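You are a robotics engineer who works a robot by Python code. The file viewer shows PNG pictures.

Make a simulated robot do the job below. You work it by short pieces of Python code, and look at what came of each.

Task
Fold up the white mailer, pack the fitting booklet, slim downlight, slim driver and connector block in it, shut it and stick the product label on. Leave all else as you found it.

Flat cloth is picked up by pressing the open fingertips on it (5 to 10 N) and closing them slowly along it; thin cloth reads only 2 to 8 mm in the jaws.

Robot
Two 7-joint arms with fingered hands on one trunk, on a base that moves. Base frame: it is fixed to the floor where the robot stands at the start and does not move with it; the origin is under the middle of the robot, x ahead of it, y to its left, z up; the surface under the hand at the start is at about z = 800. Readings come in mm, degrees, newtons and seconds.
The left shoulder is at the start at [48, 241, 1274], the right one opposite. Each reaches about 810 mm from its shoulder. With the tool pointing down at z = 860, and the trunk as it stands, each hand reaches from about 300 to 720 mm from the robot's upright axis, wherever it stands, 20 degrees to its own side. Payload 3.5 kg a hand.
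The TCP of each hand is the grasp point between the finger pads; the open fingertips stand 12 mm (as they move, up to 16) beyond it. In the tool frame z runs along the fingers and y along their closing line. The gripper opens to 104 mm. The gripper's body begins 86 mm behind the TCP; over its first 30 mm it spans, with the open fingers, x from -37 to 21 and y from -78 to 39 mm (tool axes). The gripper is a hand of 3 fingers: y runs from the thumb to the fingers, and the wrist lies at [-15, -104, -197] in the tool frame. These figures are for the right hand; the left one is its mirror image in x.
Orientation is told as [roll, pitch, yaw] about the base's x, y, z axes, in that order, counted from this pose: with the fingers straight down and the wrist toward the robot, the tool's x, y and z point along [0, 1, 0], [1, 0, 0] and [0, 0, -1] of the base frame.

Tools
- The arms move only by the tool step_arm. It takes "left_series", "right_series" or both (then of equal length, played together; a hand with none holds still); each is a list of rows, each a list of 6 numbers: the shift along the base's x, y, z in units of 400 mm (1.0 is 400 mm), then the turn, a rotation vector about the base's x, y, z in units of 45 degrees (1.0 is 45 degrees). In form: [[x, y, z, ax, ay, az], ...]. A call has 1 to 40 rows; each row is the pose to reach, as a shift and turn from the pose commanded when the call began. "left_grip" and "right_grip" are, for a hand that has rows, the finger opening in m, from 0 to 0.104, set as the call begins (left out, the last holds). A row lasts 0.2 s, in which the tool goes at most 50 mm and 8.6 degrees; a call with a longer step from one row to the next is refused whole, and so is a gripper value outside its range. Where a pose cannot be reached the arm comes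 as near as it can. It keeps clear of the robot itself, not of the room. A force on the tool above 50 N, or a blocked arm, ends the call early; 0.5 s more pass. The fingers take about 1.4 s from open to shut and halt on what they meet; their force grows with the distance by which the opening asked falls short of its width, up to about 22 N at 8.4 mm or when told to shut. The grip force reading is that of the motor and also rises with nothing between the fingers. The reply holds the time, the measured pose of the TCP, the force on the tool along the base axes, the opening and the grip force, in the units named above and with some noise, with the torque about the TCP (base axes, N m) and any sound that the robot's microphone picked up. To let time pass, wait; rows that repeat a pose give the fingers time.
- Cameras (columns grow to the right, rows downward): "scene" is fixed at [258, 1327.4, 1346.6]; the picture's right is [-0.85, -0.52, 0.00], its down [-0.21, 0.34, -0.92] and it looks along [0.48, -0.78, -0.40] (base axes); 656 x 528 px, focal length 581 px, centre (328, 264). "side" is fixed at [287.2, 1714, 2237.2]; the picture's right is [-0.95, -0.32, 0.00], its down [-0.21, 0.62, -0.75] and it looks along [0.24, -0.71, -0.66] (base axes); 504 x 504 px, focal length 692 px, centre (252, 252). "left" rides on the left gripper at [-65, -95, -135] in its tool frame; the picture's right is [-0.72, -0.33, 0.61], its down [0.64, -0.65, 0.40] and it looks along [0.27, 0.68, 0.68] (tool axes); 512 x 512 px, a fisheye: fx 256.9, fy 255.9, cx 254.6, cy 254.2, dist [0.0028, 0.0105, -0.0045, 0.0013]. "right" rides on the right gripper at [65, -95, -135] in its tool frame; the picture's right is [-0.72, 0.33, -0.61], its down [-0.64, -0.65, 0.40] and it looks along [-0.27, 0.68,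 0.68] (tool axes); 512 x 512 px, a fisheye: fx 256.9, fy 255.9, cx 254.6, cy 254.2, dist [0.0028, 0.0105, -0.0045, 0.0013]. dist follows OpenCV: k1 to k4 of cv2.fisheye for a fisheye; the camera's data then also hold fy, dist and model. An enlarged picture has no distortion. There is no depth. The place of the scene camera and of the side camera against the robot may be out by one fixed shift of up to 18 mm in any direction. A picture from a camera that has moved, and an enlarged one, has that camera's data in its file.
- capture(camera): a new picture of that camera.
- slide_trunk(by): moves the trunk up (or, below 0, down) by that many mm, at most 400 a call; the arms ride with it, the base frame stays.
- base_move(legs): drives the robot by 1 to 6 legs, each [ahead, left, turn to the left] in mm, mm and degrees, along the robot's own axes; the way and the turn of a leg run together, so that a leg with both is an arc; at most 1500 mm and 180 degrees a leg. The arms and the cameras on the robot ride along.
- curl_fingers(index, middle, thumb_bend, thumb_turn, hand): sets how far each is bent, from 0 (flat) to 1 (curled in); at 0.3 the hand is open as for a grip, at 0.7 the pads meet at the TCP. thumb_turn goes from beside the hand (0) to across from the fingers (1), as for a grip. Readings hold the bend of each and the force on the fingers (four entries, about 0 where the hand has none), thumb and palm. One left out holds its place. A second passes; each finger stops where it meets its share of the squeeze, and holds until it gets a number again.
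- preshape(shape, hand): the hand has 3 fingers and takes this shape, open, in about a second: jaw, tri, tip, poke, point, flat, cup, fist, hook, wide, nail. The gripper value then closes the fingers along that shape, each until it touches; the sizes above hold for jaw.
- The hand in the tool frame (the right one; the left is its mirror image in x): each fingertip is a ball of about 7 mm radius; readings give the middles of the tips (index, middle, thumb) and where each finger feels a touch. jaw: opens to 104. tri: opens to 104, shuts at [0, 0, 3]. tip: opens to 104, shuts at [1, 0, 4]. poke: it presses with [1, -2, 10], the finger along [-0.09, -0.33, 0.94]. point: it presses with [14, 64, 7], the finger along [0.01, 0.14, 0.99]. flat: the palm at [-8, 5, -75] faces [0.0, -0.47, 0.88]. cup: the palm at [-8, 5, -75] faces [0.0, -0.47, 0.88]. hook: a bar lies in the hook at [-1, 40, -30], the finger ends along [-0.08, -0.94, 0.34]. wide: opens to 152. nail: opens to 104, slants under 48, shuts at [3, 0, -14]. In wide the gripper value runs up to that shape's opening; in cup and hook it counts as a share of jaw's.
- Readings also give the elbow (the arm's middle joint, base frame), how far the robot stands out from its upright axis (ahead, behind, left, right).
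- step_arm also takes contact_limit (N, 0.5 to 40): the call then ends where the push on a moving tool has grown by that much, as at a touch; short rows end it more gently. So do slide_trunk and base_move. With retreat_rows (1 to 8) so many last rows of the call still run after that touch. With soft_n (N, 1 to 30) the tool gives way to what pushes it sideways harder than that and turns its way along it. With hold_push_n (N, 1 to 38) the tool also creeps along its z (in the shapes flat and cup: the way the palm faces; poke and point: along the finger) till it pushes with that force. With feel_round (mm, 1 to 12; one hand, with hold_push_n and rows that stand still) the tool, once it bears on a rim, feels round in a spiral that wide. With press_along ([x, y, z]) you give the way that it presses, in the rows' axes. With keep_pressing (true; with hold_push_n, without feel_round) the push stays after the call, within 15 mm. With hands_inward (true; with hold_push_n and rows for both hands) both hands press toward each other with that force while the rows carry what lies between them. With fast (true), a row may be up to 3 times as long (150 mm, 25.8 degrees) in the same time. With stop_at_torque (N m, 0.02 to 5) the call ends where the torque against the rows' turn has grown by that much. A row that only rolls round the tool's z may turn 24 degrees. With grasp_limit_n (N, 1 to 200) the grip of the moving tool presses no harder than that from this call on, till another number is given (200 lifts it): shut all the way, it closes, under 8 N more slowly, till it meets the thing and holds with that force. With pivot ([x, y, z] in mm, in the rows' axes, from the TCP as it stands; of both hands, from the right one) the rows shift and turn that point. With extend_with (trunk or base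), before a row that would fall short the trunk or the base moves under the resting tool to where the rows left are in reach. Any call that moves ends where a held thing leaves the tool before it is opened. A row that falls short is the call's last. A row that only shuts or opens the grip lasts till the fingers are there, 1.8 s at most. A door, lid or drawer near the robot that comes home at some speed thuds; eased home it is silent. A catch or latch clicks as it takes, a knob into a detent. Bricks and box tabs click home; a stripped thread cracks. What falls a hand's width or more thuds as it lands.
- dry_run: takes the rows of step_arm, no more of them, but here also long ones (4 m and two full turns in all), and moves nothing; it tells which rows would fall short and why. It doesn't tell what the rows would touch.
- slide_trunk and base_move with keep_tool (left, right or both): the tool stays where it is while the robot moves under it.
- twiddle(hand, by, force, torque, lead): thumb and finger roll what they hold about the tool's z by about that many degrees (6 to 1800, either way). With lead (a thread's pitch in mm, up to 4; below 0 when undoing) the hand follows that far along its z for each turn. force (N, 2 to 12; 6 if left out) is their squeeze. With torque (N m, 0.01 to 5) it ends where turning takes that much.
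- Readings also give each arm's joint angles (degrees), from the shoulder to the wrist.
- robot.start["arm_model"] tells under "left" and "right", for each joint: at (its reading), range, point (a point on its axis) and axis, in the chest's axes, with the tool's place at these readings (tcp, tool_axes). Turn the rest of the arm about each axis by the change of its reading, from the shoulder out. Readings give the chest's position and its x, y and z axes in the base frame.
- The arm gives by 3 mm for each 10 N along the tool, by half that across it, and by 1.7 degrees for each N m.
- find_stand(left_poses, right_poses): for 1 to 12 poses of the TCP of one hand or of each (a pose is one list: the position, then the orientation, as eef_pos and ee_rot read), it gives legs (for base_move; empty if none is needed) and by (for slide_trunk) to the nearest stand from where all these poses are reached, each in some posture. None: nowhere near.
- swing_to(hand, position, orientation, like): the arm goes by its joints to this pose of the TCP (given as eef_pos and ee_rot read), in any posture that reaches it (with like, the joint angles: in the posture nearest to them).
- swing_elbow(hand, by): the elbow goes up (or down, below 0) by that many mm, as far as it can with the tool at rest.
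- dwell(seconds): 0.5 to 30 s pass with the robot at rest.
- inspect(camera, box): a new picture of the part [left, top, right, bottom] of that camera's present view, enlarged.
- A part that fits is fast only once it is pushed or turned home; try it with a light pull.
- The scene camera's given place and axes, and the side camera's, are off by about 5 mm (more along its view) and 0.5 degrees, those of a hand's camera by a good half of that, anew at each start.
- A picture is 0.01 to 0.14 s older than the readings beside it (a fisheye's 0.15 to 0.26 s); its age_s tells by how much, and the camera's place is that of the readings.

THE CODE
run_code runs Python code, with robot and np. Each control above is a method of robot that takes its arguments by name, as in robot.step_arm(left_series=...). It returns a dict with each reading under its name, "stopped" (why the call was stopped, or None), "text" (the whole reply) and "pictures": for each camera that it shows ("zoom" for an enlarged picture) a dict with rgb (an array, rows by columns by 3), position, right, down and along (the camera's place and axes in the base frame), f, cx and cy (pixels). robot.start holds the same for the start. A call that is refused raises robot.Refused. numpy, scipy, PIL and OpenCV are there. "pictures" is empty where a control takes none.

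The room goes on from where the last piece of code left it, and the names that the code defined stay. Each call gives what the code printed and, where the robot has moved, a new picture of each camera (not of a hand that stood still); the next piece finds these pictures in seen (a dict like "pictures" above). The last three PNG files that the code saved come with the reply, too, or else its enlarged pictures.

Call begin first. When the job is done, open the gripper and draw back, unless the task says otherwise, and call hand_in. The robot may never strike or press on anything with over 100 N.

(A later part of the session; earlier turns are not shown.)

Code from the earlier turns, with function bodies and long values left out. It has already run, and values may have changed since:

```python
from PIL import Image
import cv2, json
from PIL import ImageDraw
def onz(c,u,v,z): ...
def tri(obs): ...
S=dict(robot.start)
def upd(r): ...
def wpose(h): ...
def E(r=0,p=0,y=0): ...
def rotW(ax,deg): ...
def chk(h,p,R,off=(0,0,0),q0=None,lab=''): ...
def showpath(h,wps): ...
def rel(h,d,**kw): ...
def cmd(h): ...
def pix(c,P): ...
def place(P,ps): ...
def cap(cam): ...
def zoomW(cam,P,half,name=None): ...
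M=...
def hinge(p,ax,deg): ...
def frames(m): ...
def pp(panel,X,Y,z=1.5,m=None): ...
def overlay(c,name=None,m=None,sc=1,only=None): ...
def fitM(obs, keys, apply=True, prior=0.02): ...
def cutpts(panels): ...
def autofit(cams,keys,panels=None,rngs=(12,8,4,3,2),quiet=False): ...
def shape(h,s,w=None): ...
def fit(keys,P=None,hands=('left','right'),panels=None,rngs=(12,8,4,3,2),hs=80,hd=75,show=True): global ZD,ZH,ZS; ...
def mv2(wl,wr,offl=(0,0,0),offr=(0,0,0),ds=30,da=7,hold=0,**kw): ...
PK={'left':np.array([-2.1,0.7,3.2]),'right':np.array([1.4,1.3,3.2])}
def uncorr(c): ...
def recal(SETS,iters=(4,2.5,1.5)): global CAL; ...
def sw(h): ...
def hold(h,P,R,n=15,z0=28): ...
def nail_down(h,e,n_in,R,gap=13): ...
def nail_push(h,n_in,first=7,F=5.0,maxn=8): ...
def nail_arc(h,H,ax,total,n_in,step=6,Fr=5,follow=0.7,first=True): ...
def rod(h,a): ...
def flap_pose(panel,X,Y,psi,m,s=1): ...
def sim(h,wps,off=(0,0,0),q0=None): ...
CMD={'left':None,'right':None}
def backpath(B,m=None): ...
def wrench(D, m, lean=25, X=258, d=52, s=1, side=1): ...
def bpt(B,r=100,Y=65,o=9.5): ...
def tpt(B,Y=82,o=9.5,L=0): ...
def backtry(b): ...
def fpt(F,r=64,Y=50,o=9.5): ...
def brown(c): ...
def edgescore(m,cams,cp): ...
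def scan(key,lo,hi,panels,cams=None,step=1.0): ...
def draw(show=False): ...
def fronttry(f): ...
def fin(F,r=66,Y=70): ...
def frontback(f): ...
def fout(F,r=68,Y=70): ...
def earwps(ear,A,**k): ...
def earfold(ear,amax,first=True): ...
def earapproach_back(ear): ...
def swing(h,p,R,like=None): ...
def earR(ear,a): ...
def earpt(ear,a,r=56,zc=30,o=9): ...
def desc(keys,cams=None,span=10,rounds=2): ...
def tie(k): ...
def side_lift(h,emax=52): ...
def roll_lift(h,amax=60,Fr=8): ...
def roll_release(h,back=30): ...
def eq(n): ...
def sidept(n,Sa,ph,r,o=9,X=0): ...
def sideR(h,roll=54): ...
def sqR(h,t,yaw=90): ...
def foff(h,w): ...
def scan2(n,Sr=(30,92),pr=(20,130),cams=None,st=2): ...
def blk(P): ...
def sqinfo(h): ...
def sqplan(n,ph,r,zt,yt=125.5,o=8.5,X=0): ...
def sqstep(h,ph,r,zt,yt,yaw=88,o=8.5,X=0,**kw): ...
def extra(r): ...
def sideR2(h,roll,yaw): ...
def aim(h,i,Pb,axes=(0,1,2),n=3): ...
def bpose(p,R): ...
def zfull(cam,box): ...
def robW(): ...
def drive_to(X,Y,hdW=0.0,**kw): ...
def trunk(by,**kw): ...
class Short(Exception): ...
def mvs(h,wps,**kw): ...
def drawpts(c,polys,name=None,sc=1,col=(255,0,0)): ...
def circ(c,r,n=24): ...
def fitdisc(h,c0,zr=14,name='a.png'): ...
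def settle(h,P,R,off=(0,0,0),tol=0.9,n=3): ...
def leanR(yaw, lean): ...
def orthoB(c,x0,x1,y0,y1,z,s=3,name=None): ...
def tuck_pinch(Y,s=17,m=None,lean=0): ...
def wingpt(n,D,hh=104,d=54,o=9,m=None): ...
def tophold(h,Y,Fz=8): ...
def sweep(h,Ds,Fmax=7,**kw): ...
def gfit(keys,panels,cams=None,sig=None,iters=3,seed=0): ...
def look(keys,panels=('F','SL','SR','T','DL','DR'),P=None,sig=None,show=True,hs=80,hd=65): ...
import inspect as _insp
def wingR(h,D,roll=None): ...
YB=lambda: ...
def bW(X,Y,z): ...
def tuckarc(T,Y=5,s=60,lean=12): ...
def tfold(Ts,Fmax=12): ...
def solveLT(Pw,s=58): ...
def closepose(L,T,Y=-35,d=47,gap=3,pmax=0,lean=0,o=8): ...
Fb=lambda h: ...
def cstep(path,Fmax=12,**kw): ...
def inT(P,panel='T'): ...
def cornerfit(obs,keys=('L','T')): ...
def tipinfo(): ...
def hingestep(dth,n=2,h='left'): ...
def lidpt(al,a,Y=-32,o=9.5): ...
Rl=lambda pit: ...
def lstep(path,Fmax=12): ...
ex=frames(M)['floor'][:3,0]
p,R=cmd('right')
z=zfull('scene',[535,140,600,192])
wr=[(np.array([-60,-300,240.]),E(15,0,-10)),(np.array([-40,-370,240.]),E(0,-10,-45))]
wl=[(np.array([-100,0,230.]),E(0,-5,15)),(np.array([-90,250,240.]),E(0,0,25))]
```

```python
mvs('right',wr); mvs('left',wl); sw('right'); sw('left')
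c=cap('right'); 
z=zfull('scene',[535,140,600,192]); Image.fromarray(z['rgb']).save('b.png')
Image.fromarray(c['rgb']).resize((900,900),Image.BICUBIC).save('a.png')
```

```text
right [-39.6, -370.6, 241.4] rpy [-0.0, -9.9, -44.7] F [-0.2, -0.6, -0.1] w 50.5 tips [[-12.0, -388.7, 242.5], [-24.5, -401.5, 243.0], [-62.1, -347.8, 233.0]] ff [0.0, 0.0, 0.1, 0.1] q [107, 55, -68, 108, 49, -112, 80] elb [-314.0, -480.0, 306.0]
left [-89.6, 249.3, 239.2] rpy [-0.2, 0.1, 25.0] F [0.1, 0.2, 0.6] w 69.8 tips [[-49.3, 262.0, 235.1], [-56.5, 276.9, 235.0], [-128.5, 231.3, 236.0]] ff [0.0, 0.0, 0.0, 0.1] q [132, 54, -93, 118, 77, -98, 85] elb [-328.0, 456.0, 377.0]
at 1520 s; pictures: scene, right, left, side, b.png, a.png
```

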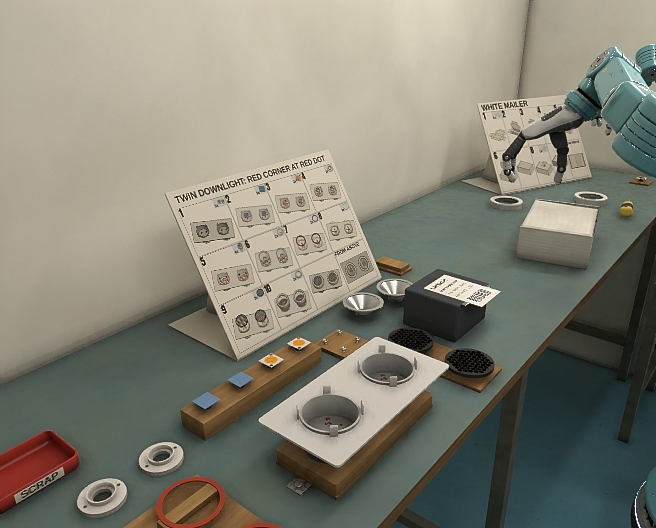

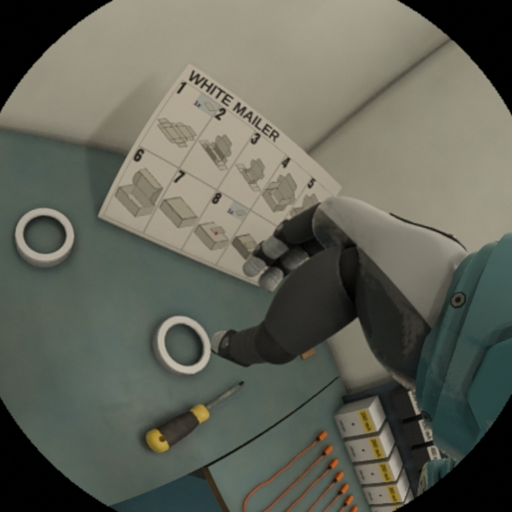

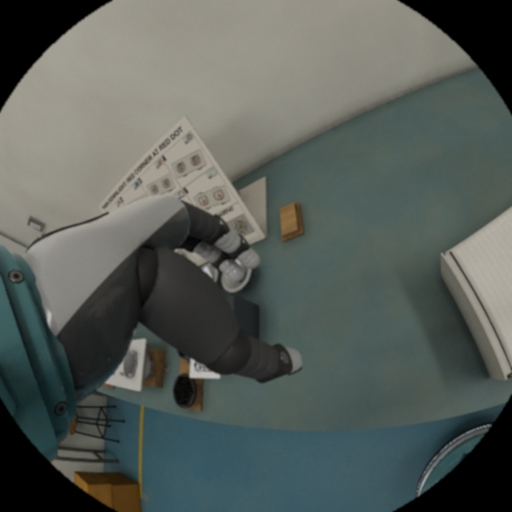

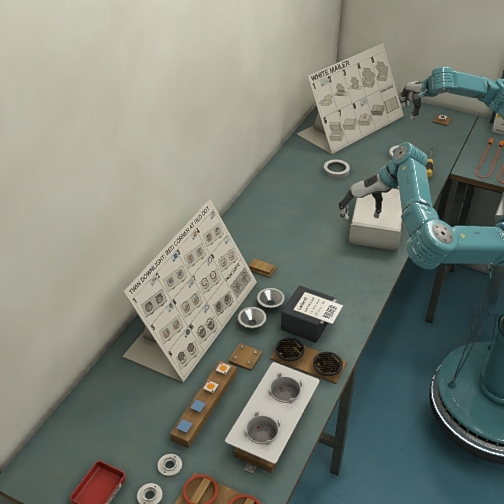

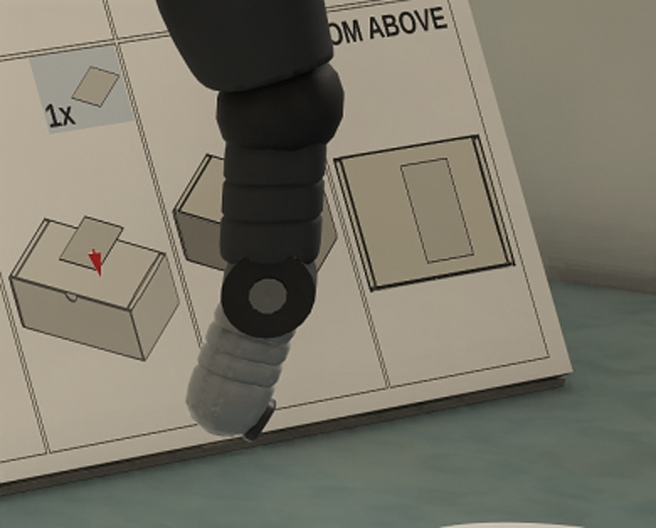

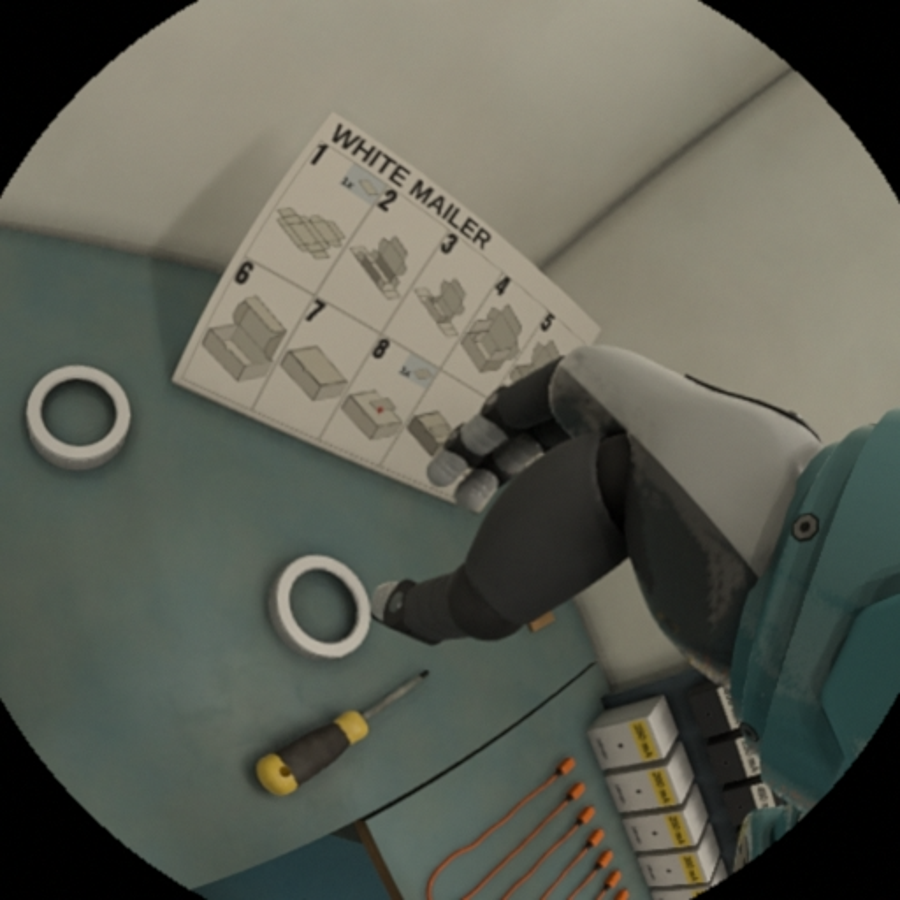

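```python
Hh=cv2.getPerspectiveTransform(np.float32([[334,158],[478,135],[515,265],[372,290]]),np.float32([[118.5,77.5],[-118.5,77.5],[-118.5,-77.5],[118.5,-77.5]]))
q=cv2.perspectiveTransform(np.float32([[[401,166],[447,158],[473,255],[427,262]]]),Hh)[0]; print(q.round(1),q.mean(0))
z1=zoomW('scene',np.array([-60,487,80.]),45,'a.png'); z2=zoomW('side',np.array([-60,487,80.]),30,'b.png')
ZL1,ZL2=z1,z2
rp,_=robW()
for X,Y in [(-640,250),(-700,250),(-700,330),(-760,250)]:
    d=np.array([rp[0]-X,rp[1]-Y,0.]); print('--',X,Y)
    for pit in (-55,-70):
        chk('left',np.array([-118,487,82.])+d,E(0,pit,0),lab=str(pit))
```

```text
[[ 17.6  56.4]
 [-58.7  57. ]
 [-56.  -57.8]
 [ 19.9 -56.8]] [-19.282429   -0.2828331]
-- -640 250
-55 left err 0.0 0.0 q [  99.   59. -132.  138.  -41.  -90.  117.] elbow [-335.  481.  253.] wrist [-311.  242.  110.]
-70 left err 0.0 0.0 q [ 100.   47. -146.  128.  -54. -110.  127.] elbow [-289.  442.  247.] wrist [-310.  242.   51.]
-- -700 250
-55 left err 0.0 0.0 q [ 101.   56. -127.  127.  -35.  -82.  120.] elbow [-318.  469.  258.] wrist [-251.  242.  110.]
-70 left err 0.0 0.0 q [ 102.   44. -142.  118.  -47. -101.  133.] elbow [-277.  430.  257.] wrist [-250.  242.   51.]
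-- -700 330
-55 left err 0.0 0.0 q [ 102.   38. -128.  125.  -25.  -96.  120.] elbow [-254.  399.  259.] wrist [-251.  162.  110.]
-70 left err 0.0 0.0 q [ 102.   27. -141.  117.  -35. -111.  131.] elbow [-230.  355.  254.] wrist [-250.  162.   51.]
-- -760 250
-55 left err 0.0 0.0 q [ 101.   51. -123.  115.  -31.  -74.  123.] elbow [-298.  452.  260.] wrist [-191.  242.  110.]
-70 left err 0.0 0.0 q [ 103.   40. -140.  107.  -41.  -93.  139.] elbow [-262.  412.  262.] wrist [-190.  242.   51.]
at 1520 s; pictures: a.png, b.png
```

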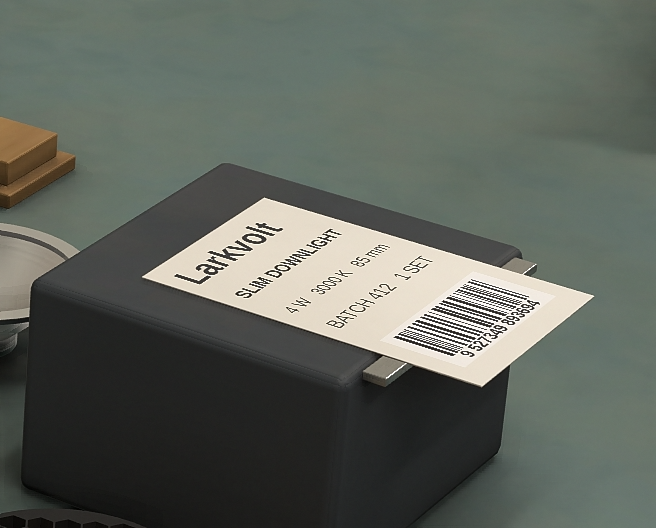

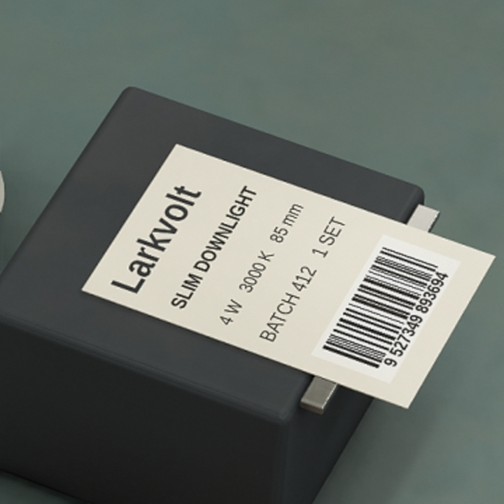

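```python
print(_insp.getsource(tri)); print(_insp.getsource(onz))
c1=[(265,198),(594,295),(482,386),(141,276)]; c2=[(177,144),(495,257),(409,409),(81,290)]
LC=np.array([tri([(ZL1,a),(ZL2,b)])[0] if isinstance(tri([(ZL1,a),(ZL2,b)]),tuple) else tri([(ZL1,a),(ZL2,b)]) for a,b in zip(c1,c2)])
print(LC.round(1)); print([np.linalg.norm(LC[i]-LC[(i+1)%4]).round(1) for i in range(4)])
```

```text
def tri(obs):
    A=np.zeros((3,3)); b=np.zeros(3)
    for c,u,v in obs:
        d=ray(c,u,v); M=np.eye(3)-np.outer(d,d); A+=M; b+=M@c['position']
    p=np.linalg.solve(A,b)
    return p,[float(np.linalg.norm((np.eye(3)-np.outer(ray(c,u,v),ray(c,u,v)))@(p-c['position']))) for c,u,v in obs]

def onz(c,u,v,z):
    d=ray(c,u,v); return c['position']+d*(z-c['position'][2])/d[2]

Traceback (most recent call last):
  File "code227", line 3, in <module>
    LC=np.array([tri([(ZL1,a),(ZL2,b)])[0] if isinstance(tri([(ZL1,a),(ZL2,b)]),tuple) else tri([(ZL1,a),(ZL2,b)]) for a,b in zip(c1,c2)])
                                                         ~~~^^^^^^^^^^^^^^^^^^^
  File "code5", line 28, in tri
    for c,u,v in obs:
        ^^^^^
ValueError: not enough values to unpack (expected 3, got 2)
at 1520 s; pictures: none, as the robot has not moved
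```

```python
T_=[tri([(ZL1,*a),(ZL2,*b)]) for a,b in zip(c1,c2)]
LC=np.array([t[0] for t in T_]); print(LC.round(1),[np.round(t[1],1) for t in T_]); print([np.linalg.norm(LC[i]-LC[(i+1)%4]).round(1) for i in range(4)])
for z in (78,80,82):
    A=np.array([onz(ZL2,*b,z) for b in c2]); B_=np.array([onz(ZL1,*a,z) for a in c1])
    print(z,A[:,:2].round(0).tolist(),[np.linalg.norm(A[i]-A[(i+1)%4]).round(1) for i in range(4)],B_[:,:2].round(0).tolist(),[np.linalg.norm(B_[i]-B_[(i+1)%4]).round(1) for i in range(4)])
print('peel bar',tri([(ZL1,363,374),(ZL2,301,402)])[0],tri([(ZL1,537,265),(ZL2,440,210)])[0])
print(S['stands out'],robW())
```

```text
[[ -15.3  446.4   76. ]
 [-128.5  448.6   76.8]
 [-127.8  523.4   76.3]
 [ -14.3  522.8   76.8]] [array([0.3, 0.3]), array([0.3, 0.3]), array([0.1, 0.1]), array([0.3, 0.3])]
[np.float64(113.3), np.float64(74.8), np.float64(113.6), np.float64(76.4)]
78 [[-16.0, 449.0], [-129.0, 450.0], [-128.0, 525.0], [-15.0, 524.0]] [np.float64(112.8), np.float64(75.1), np.float64(113.7), np.float64(75.6)] [[-17.0, 450.0], [-130.0, 451.0], [-129.0, 526.0], [-16.0, 525.0]] [np.float64(112.2), np.float64(75.7), np.float64(113.6), np.float64(74.7)]
80 [[-16.0, 450.0], [-129.0, 452.0], [-129.0, 527.0], [-15.0, 526.0]] [np.float64(112.6), np.float64(75.0), np.float64(113.5), np.float64(75.5)] [[-19.0, 454.0], [-131.0, 455.0], [-131.0, 530.0], [-18.0, 528.0]] [np.float64(111.7), np.float64(75.4), np.float64(113.1), np.float64(74.4)]
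82 [[-17.0, 452.0], [-130.0, 454.0], [-129.0, 529.0], [-16.0, 528.0]] [np.float64(112.5), np.float64(74.8), np.float64(113.3), np.float64(75.4)] [[-21.0, 458.0], [-133.0, 459.0], [-132.0, 534.0], [-20.0, 532.0]] [np.float64(111.2), np.float64(75.0), np.float64(112.6), np.float64(74.1)]
peel bar [-95.51851834 533.77868006  73.8453635 ] [-103.76827355  433.90450401   73.89772004]
[620.0, 240.0, 528.0, 545.0] (array([-611.20213991,  -10.1648497 ]), -0.2999999999999998)
at 1520 s; pictures: none, as the robot has not moved
```

```python
rp,_=robW()
Pl=bW(-46,-19,92); Pf=bW(35,-19,85)
qL=np.array([101,56,-127,127,-35,-82,120.]); 
for X,Y in [(-690,-60),(-690,-130),(-720,-160),(-660,-200)]:
    d=np.array([rp[0]-X,rp[1]-Y,0.]); print('-- left lays',X,Y)
    chk('left',Pl+d,E(0,-55,M['yaw']),q0=qL); chk('left',Pl+d+[0,0,60],E(0,-55,M['yaw']),q0=qL)
    chk('right',Pf+d,rotW([0,0,1],M['yaw'])@rod('right',45),PK['right'])
for X,Y in [(-690,20),(-690,80),(-700,-40)]:
    d=np.array([rp[0]-X,rp[1]-Y,0.]); print('-- right lays',X,Y)
    chk('right',Pl+d,E(0,-55,M['yaw']),q0=qL); chk('right',Pl+d+[0,0,60],E(0,-55,M['yaw']),q0=qL)
    chk('left',Pf+d,rotW([0,0,1],M['yaw']-10)@rod('left',45),PK['left'])
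```

```text
-- left lays -690 -60
 left err 0.0 0.0 q [  80.    6. -100.  104.  -25. -114.   96.] elbow [-230.  238.  161.] wrist [-256.  -37.  120.]
 left err 0.0 0.0 q [  80.    7.  -89.  109.  -27. -114.   83.] elbow [-228.  241.  165.] wrist [-256.  -37.  180.]
 right err 0.0 0.0 q [ 76.  19. -55.  75.  71. -50.  42.] elbow [-242. -326.  162.] wrist [ -26. -156.  215.]
-- left lays -690 -130
 left err 0.0 0.0 q [  85.   19. -105.  115.  -23. -114.  101.] elbow [-230.  304.  182.] wrist [-256.   33.  120.]
 left err 0.0 0.0 q [  85.   20.  -94.  121.  -23. -114.   89.] elbow [-230.  311.  188.] wrist [-256.   33.  180.]
 right err 0.0 0.0 q [ 79.  10. -59.  68.  66. -48.  48.] elbow [-229. -274.  170.] wrist [-26. -86. 215.]
-- left lays -720 -160
 left err 0.0 0.0 q [  92.   23. -111.  113.  -16. -109.  109.] elbow [-225.  325.  218.] wrist [-226.   63.  120.]
 left err 0.0 0.0 q [ 100.   24. -108.  119.   -9. -110.  105.] elbow [-221.  331.  258.] wrist [-226.   63.  180.]
 right err 0.0 0.0 q [ 82.  -1. -56.  50.  69. -46.  37.] elbow [-222. -219.  188.] wrist [  4. -56. 215.]
-- left lays -660 -200
 left err 0.0 0.0 q [  83.   33. -107.  128.  -30. -114.  100.] elbow [-259.  374.  182.] wrist [-286.  103.  120.]
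 left err 0.0 0.0 q [  83.   35.  -95.  135.  -26. -114.   89.] elbow [-259.  381.  190.] wrist [-286.  103.  180.]
 right err 0.0 0.0 q [ 80.   2. -65.  68.  57. -46.  60.] elbow [-226. -235.  174.] wrist [-56. -17. 215.]
-- right lays -690 20
 right err 0.0 0.0 q [  98.   34. -121.  124.  -29.  -85.  115.] elbow [-247. -396.  246.] wrist [-249. -147.  120.]
 right err 0.0 0.0 q [ 107.   36. -117.  130.  -20.  -84.  111.] elbow [-249. -406.  285.] wrist [-249. -147.  180.]
 left err 0.0 0.0 q [ 92.  22. -86.  86.  48. -39.  98.] elbow [-222.  321.  228.] wrist [-72.  85. 215.]
-- right lays -690 80
 right err 0.0 0.0 q [ 101.   46. -125.  127.  -35.  -78.  119.] elbow [-281. -447.  259.] wrist [-249. -207.  120.]
 right err 0.0 0.0 q [ 110.   49. -122.  134.  -25.  -76.  114.] elbow [-291. -459.  293.] wrist [-249. -207.  180.]
 left err 0.0 0.0 q [ 93.  12. -87.  78.  45. -41. 101.] elbow [-210.  268.  229.] wrist [-72.  25. 215.]
-- right lays -700 -40
 right err 0.0 0.0 q [  96.   23. -116.  117.  -24.  -87.  113.] elbow [-224. -341.  235.] wrist [-239.  -87.  120.]
 right err 0.0 0.0 q [ 104.   24. -113.  122.  -15.  -87.  109.] elbow [-222. -349.  276.] wrist [-239.  -87.  180.]
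 left err 0.0 0.0 q [ 93.  31. -87.  88.  56. -35.  89.] elbow [-237.  362.  234.] wrist [-62. 145. 215.]
at 1520 s; pictures: none, as the robot has not moved
```

```python
wl=[(np.array([-190,400,280.]),E(0,40,60))]
sim('left',wl); showpath('left',wl)
mvs('left',wl)
c=cap('left'); im=Image.fromarray(c['rgb']).resize((1024,1024),Image.BICUBIC); d=ImageDraw.Draw(im)
for cx,cy,col in [(-720,250,'red'),(-720,-150,'yellow')]:
    Q=np.array([[cx+300*np.cos(a),cy+300*np.sin(a),-800] for a in np.linspace(0,2*np.pi,60)]); uv=pix(c,Q)*2
    d.line([tuple(u) for u in uv],fill=col,width=1)
im.save('a.png')
```

```text
[-190.  400.  280.] [ 0. 40. 60.] err 0.0 0.0 q [ 160.   71. -119.   92.  111. -114.   82.] elb [-425.  510.  379.] wr [-180.  448.  498.]
[-190.  400.  280.] [ 0. 40. 60.] cam [-127.  380.  444.] wrist [-180.  448.  498.]
at 1522 s; pictures: scene, left, side, a.png
```

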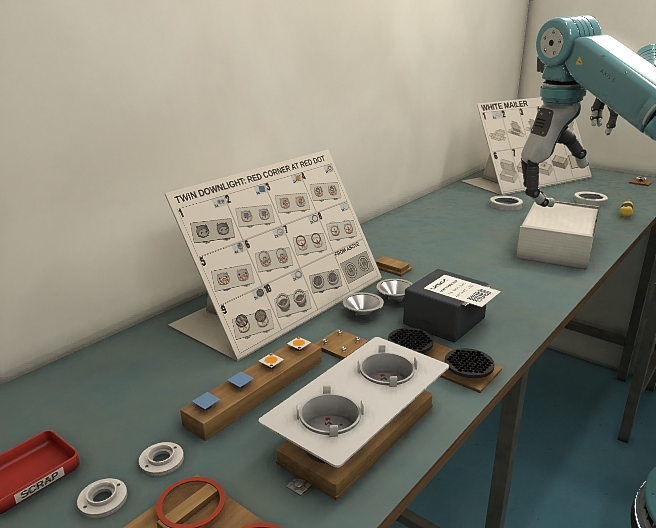

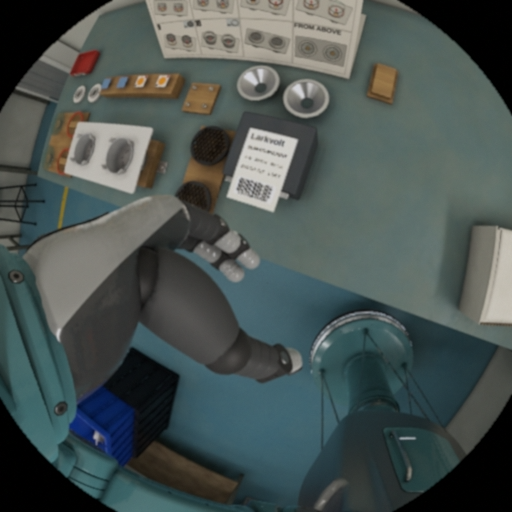

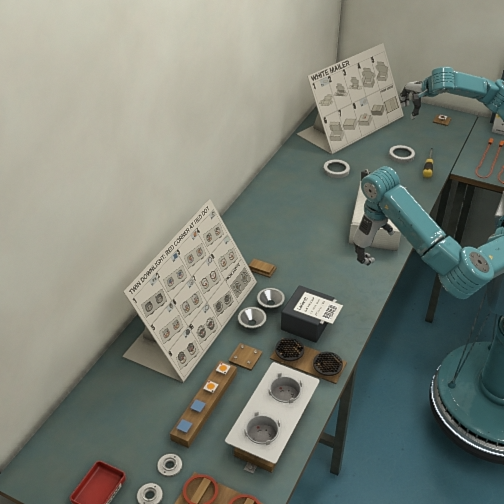

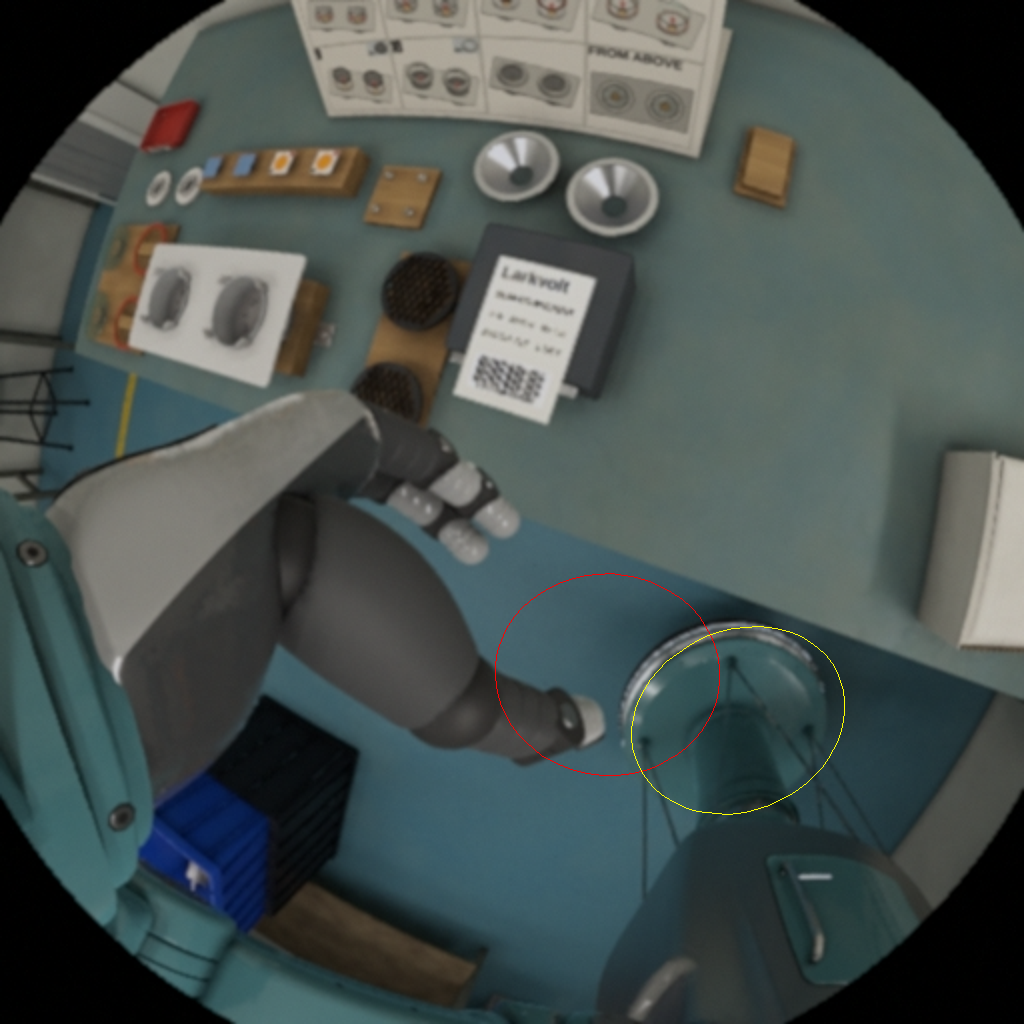

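```python
print('crate foot',onz(c,335/2,850/2,-800).round(0),onz(c,358/2,752/2,-400).round(0),onz(c,358/2,752/2,-800).round(0))
zl=zoomW('left',np.array([-72,485,76.5]),55); im=Image.fromarray(zl['rgb']); d=ImageDraw.Draw(im)
uv=pix(zl,LC); d.line([tuple(u) for u in list(uv)+[uv[0]]],fill='red'); im.save('a.png')
mvs('left',[(np.array([-110,260,240.]),E(0,0,15))])
mvs('right',[(np.array([-70,-300,250.]),E(15,0,-5))])
drive_to(-720,250,0.0); sw('left'); sw('right')
```

```text
crate foot [-1880.   880.  -800.] [-928.  712. -400.] [-1310.   871.  -800.]
stop None [] (array([-723.10428256,  254.49317582]), -0.6999999999999993) chest [-636.  254.  289.]
left [-219.8, 519.4, 240.4] rpy [-0.1, 0.0, 14.7] F [-1.2, 0.1, -0.4] w 69.8 tips [[-177.8, 524.7, 236.4], [-182.2, 540.6, 236.3], [-261.3, 508.6, 237.1]] ff [0.0, 0.0, 0.0, 0.1] q [149, 58, -111, 123, 83, -84, 76] elb [-481.0, 739.0, 403.0]
right [-179.4, -39.4, 249.7] rpy [14.8, 0.1, -5.3] F [-0.2, -0.4, -0.1] w 50.5 tips [[-146.8, -34.8, 247.0], [-148.3, -52.3, 242.9], [-212.3, -35.2, 247.2]] ff [0.1, 0.0, 0.0, 0.0] q [99, 65, -53, 110, 80, -87, 52] elb [-470.0, -250.0, 291.0]
at 1529 s; pictures: scene, right, left, side, a.png
```

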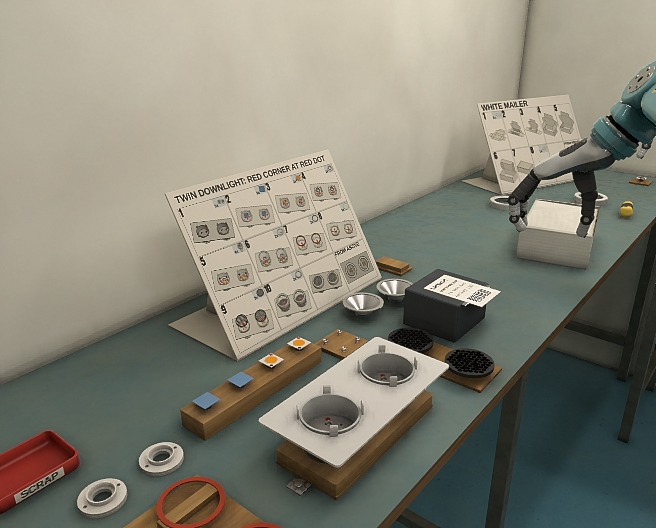

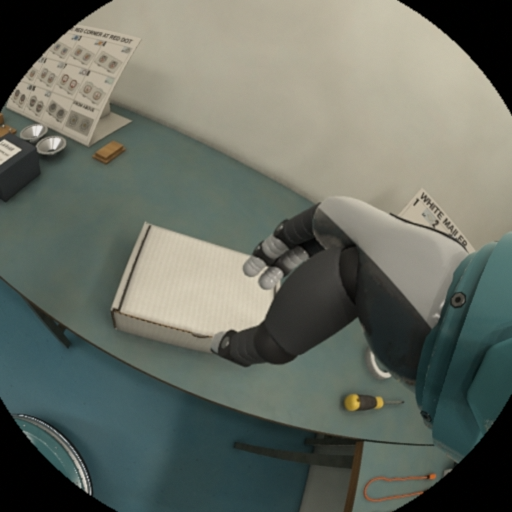

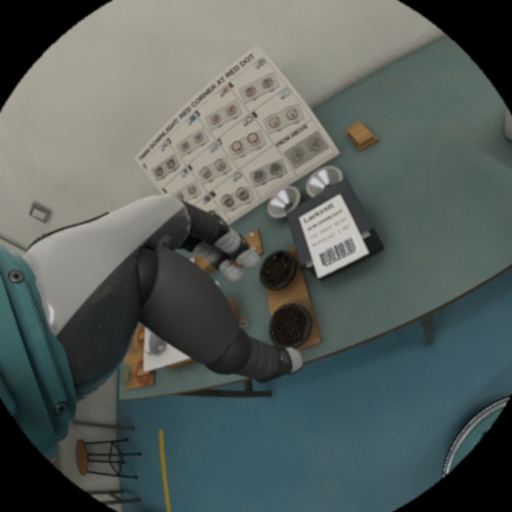

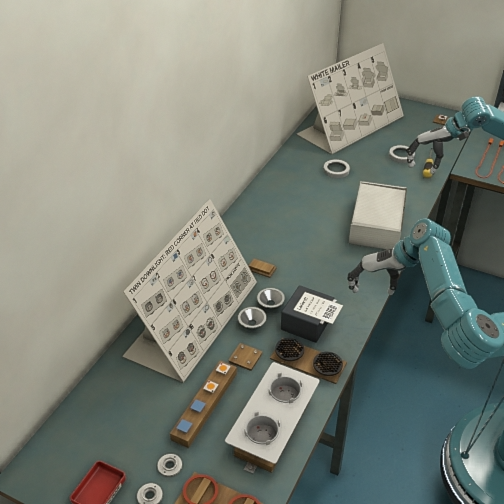

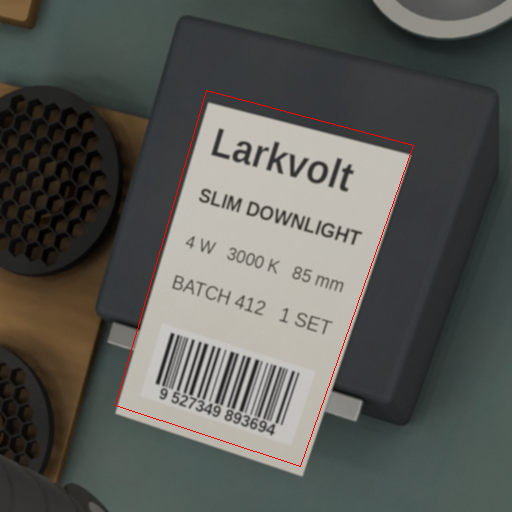

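```python
zA=zoomW('left',np.array([-72,485,76.5]),60); im=Image.fromarray(zA['rgb']); d=ImageDraw.Draw(im)
uv=pix(zA,LC); d.line([tuple(u) for u in list(uv)+[uv[0]]],fill='red'); im.save('a.png')
def quad(z,guess,thr=120):
    g=z['rgb'].astype(float).mean(2); m=np.zeros(g.shape,np.uint8); uv=pix(z,guess); cv2.fillPoly(m,[uv.astype(np.int32)],1); m=cv2.dilate(m,np.ones((41,41),np.uint8))
    b=((g>thr)&(m>0)).astype(np.uint8); cs,_=cv2.findContours(b,cv2.RETR_EXTERNAL,cv2.CHAIN_APPROX_NONE); cn=max(cs,key=cv2.contourArea)[:,0].astype(float)
    sh=cn.mean(0)-uv.mean(0); uv=uv+sh*0.7; lines=[]
    for i in range(4):
        a,b_=uv[i],uv[(i+1)%4]; t=(cn-a)@(b_-a)/np.sum((b_-a)**2); n=np.array([-(b_-a)[1],(b_-a)[0]]); n/=np.linalg.norm(n)
        P=cn[(t>.12)&(t<.88)&(abs((cn-a)@n)<18)]
        vx,vy,x0,y0=cv2.fitLine(P.astype(np.float32),cv2.DIST_L1,0,.01,.01).ravel(); lines.append(np.cross([x0,y0,1],[x0+vx,y0+vy,1]))
    out=[np.cross(lines[i-1],lines[i]) for i in range(4)]; return np.array([o[:2]/o[2] for o in out])
qa=quad(zA,LC); print(qa.round(1))
for z in (74,76.5,79):
    A=np.array([onz(zA,*q,z) for q in qa]); print(z,A[:,:2].round(1).tolist(),[np.linalg.norm(A[i]-A[(i+1)%4]).round(1) for i in range(4)])
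wl=[(np.array([-200,487,190.]),E(0,-25,5)),(np.array([-190,487,140.]),E(0,-56,0))]
sim('left',wl); showpath('left',wl)
```

```text
[[264.  124.4]
 [380.  350.6]
 [173.  444.7]
 [101.5 220.9]]
74 [[-14.2, 450.7], [-128.2, 451.7], [-127.5, 528.0], [-13.4, 526.5]] [np.float64(114.0), np.float64(76.2), np.float64(114.0), np.float64(75.8)]
76.5 [[-16.6, 450.6], [-129.6, 451.6], [-128.8, 527.2], [-15.8, 525.7]] [np.float64(113.0), np.float64(75.6), np.float64(113.1), np.float64(75.1)]
79 [[-18.9, 450.4], [-131.0, 451.4], [-130.2, 526.4], [-18.1, 524.9]] [np.float64(112.1), np.float64(74.9), np.float64(112.1), np.float64(74.5)]
[-200.  487.  190.] [  0. -25.   5.] err 0.0 0.0 q [ 137.   62. -116.  143.   39.  -78.   94.] elb [-470.  748.  363.] wr [-379.  487.  325.]
[-190.  487.  140.] [  0. -56.   0.] err 2.0 0.4 q [ 110.   62. -132.  143.  -33.  -87.  113.] elb [-454.  751.  283.] wr [-410.  503.  161.]
[-200.  487.  190.] [  0. -25.   5.] cam [-337.  410.  272.] wrist [-378.  486.  325.]
[-190.  487.  140.] [  0. -56.   0.] cam [-355.  422.  137.] wrist [-411.  502.  164.]
at 1529 s; pictures: a.png
```

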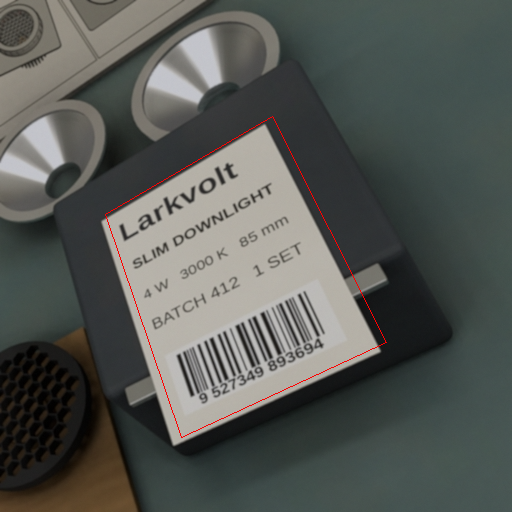

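```python
Rg=E(0,-56,-0.6)
wl=[(np.array([-155,495,205.]),E(0,-22,5)),(np.array([-150,489,150.]),Rg),(np.array([-160,489,110.]),Rg),(np.array([-160,489,79.]),Rg)]
sim('left',wl)
mvs('left',wl[:2],w=28); sw('left')
mvs('left',wl[2:],ds=10,hold=2); sw('left')
zB=zoomW('left',np.array([-110,489,76.]),70,'a.png')
z2=zoomW('scene',np.array([-125,487,80.]),40,'b.png')
```

```text
[-155.  495.  205.] [  0. -22.   5.] err 0.0 0.0 q [ 138.   59. -115.  130.   47.  -71.   86.] elb [-461.  739.  373.] wr [-326.  495.  349.]
[-150.  489.  150.] [  0. -56.  -1.] err 0.0 0.0 q [ 112.   62. -127.  137.  -27.  -80.  114.] elb [-450.  748.  292.] wr [-372.  506.  174.]
[-160.  489.  110.] [  0. -56.  -1.] err 0.0 0.0 q [ 106.   59. -130.  134.  -35.  -83.  118.] elb [-442.  742.  272.] wr [-382.  506.  134.]
[-160.  489.   79.] [  0. -56.  -1.] err 0.0 0.0 q [ 101.   57. -131.  130.  -39.  -85.  121.] elb [-433.  734.  257.] wr [-382.  506.  103.]
left [-148.0, 488.6, 150.4] rpy [-0.6, -55.9, -0.3] F [0.1, 0.8, -0.9] w 26.8 tips [[-133.5, 482.2, 165.6], [-132.8, 499.1, 165.1], [-158.0, 488.9, 130.6]] ff [0.1, 0.1, 0.1, 0.0] q [111, 62, -126, 136, -28, -79, 114] elb [-449.0, 749.0, 288.0]
left [-161.7, 489.6, 77.5] rpy [0.4, -56.1, -0.8] F [-0.2, -0.2, 0.0] w 26.8 tips [[-147.2, 483.2, 92.6], [-146.6, 500.1, 92.4], [-171.5, 490.0, 57.6]] ff [0.0, 0.1, 0.0, 0.0] q [94, 59, -123, 130, -41, -83, 117] elb [-449.0, 742.0, 240.0]
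at 1533 s; pictures: scene, left, side, a.png, b.png
```

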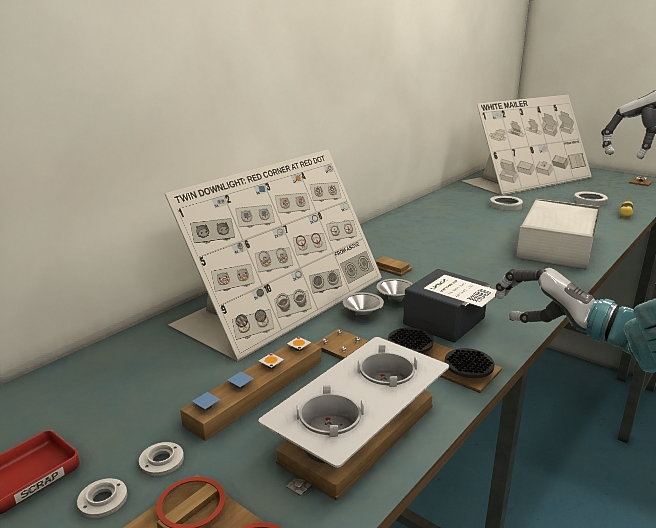

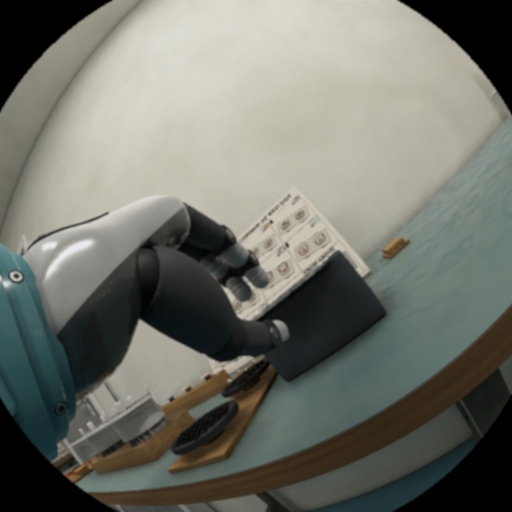

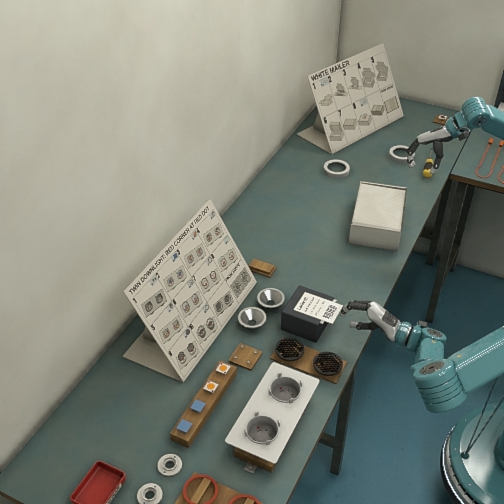

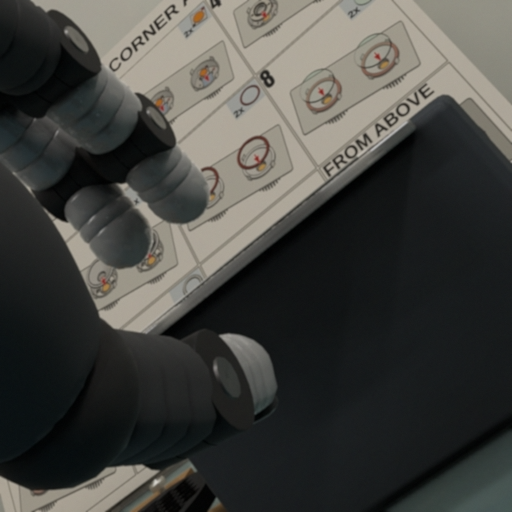

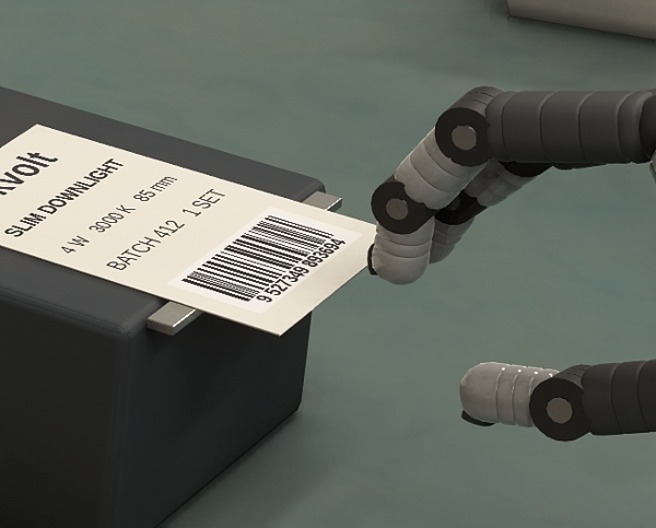

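```python
Pg=np.array([-119.0,489.3,80.0])
mvs('left',[(Pg,Rg)],ds=8,hold=2); settle('left',Pg,Rg); sw('left')
rel('left',[0,0,0],w=0,hold=10,grasp_limit_n=6); sw('left'); print(S.get('left_touch'))
z2=zoomW('scene',np.array([-90,487,80.]),42,'b.png'); zB=zoomW('left',np.array([-110,489,76.]),70,'a.png')
```

```text
settle err [ 0.7 -0.6  0. ]
left [-119.7, 489.9, 80.0] rpy [0.4, -56.1, -0.8] F [-0.9, -0.2, -0.1] w 26.8 tips [[-105.2, 483.5, 95.1], [-104.5, 500.4, 94.9], [-129.5, 490.3, 60.1]] ff [0.0, 0.0, 0.0, 0.0] q [95, 56, -119, 123, -37, -77, 118] elb [-432.0, 732.0, 242.0]
left [-119.8, 490.1, 80.3] rpy [0.2, -56.3, -0.7] F [-0.1, -0.1, 1.1] w 1.6 tips [[-114.9, 483.6, 80.1], [-114.6, 499.9, 82.6], [-123.7, 489.4, 70.1]] ff [4.8, 0.5, 4.9, 0.0] q [94, 56, -119, 123, -37, -77, 119] elb [-432.0, 732.0, 242.0]
[[-5.7, -1.0, 7.1], [10.7, 0.0, 6.7], [-0.1, -7.1, -2.7]]
at 1538 s; pictures: scene, left, side, b.png, a.png
```

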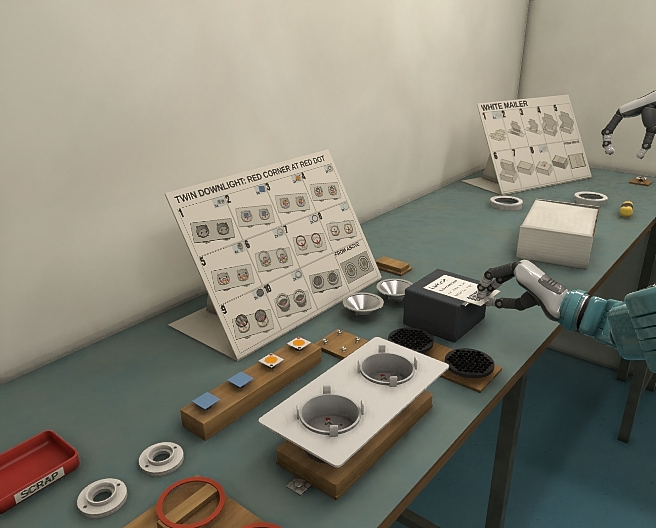

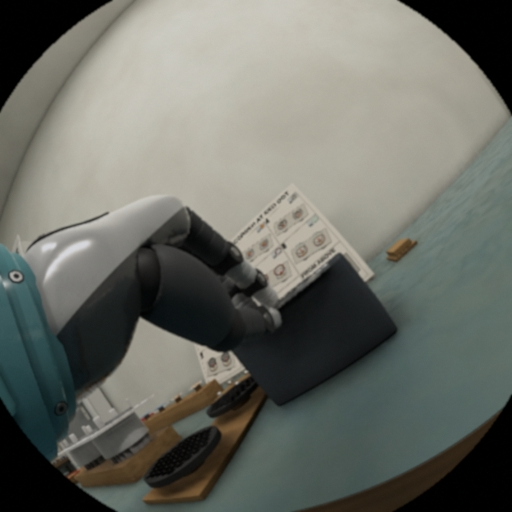

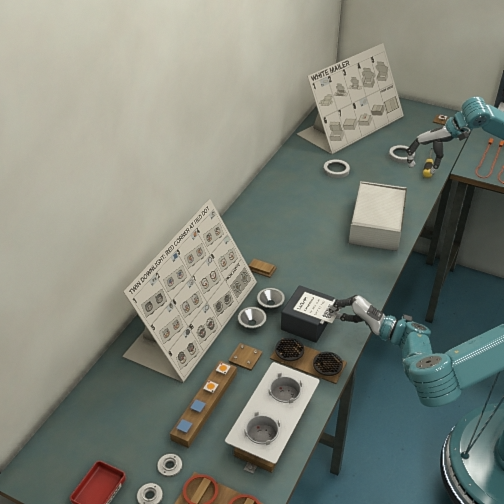

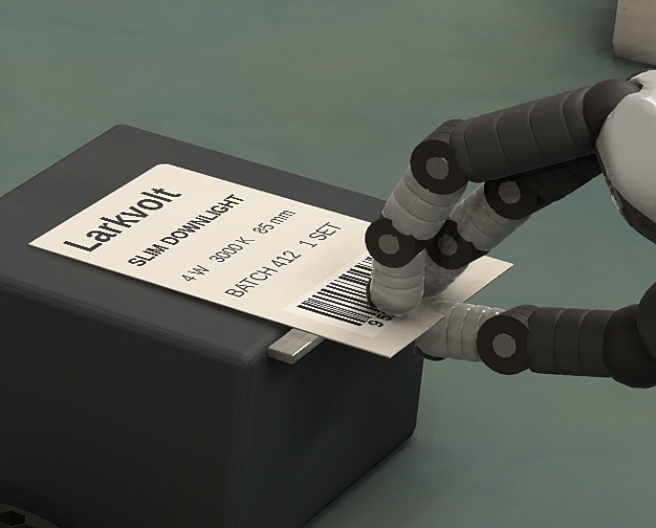

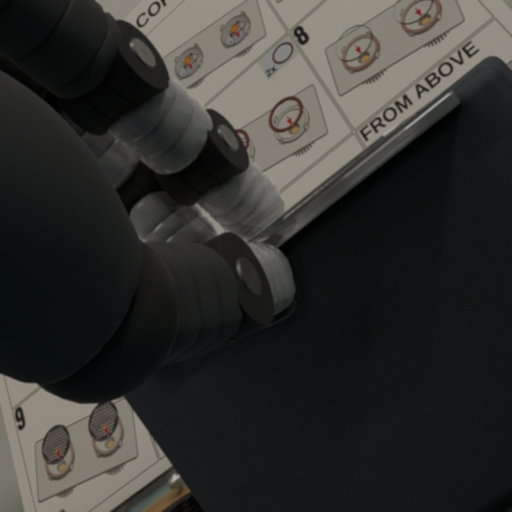

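```python
rel('left',[0,0,0],w=16,hold=5)
Pg=np.array([-113.0,489.3,80.8]); CMD['left']=None
mvs('left',[(Pg,Rg)],ds=3,hold=2); settle('left',Pg,Rg); sw('left')
rel('left',[0,0,0],w=0,hold=9,grasp_limit_n=6); sw('left')
p,R=wpose('left'); print([None if t is None else (p+R@np.array(t)).round(1) for t in S['left_touch']])
z2=zoomW('scene',np.array([-90,487,80.]),42,'b.png')
```

```text
settle err [0.1 0.1 0.5]
left [-113.1, 489.2, 80.3] rpy [-0.2, -55.7, -0.3] F [-0.1, -0.6, -0.6] w 14.7 tips [[-101.2, 483.4, 90.9], [-101.1, 500.1, 90.4], [-119.6, 490.1, 65.3]] ff [0.0, 0.0, 0.1, 0.1] q [96, 56, -120, 122, -36, -76, 120] elb [-431.0, 729.0, 246.0]
left [-113.0, 489.1, 80.4] rpy [-0.4, -56.1, -0.1] F [0.7, 0.4, 1.5] w 1.2 tips [[-107.9, 482.8, 80.0], [-107.8, 500.0, 82.4], [-117.3, 489.1, 68.5]] ff [8.6, 0.0, 7.1, 0.0] q [96, 56, -120, 122, -36, -77, 120] elb [-428.0, 730.0, 245.0]
[array([-108.9,  482.8,   75.9]), None, array([-125.1,  490.1,   76.4])]
at 1546 s; pictures: scene, left, side, b.png
```

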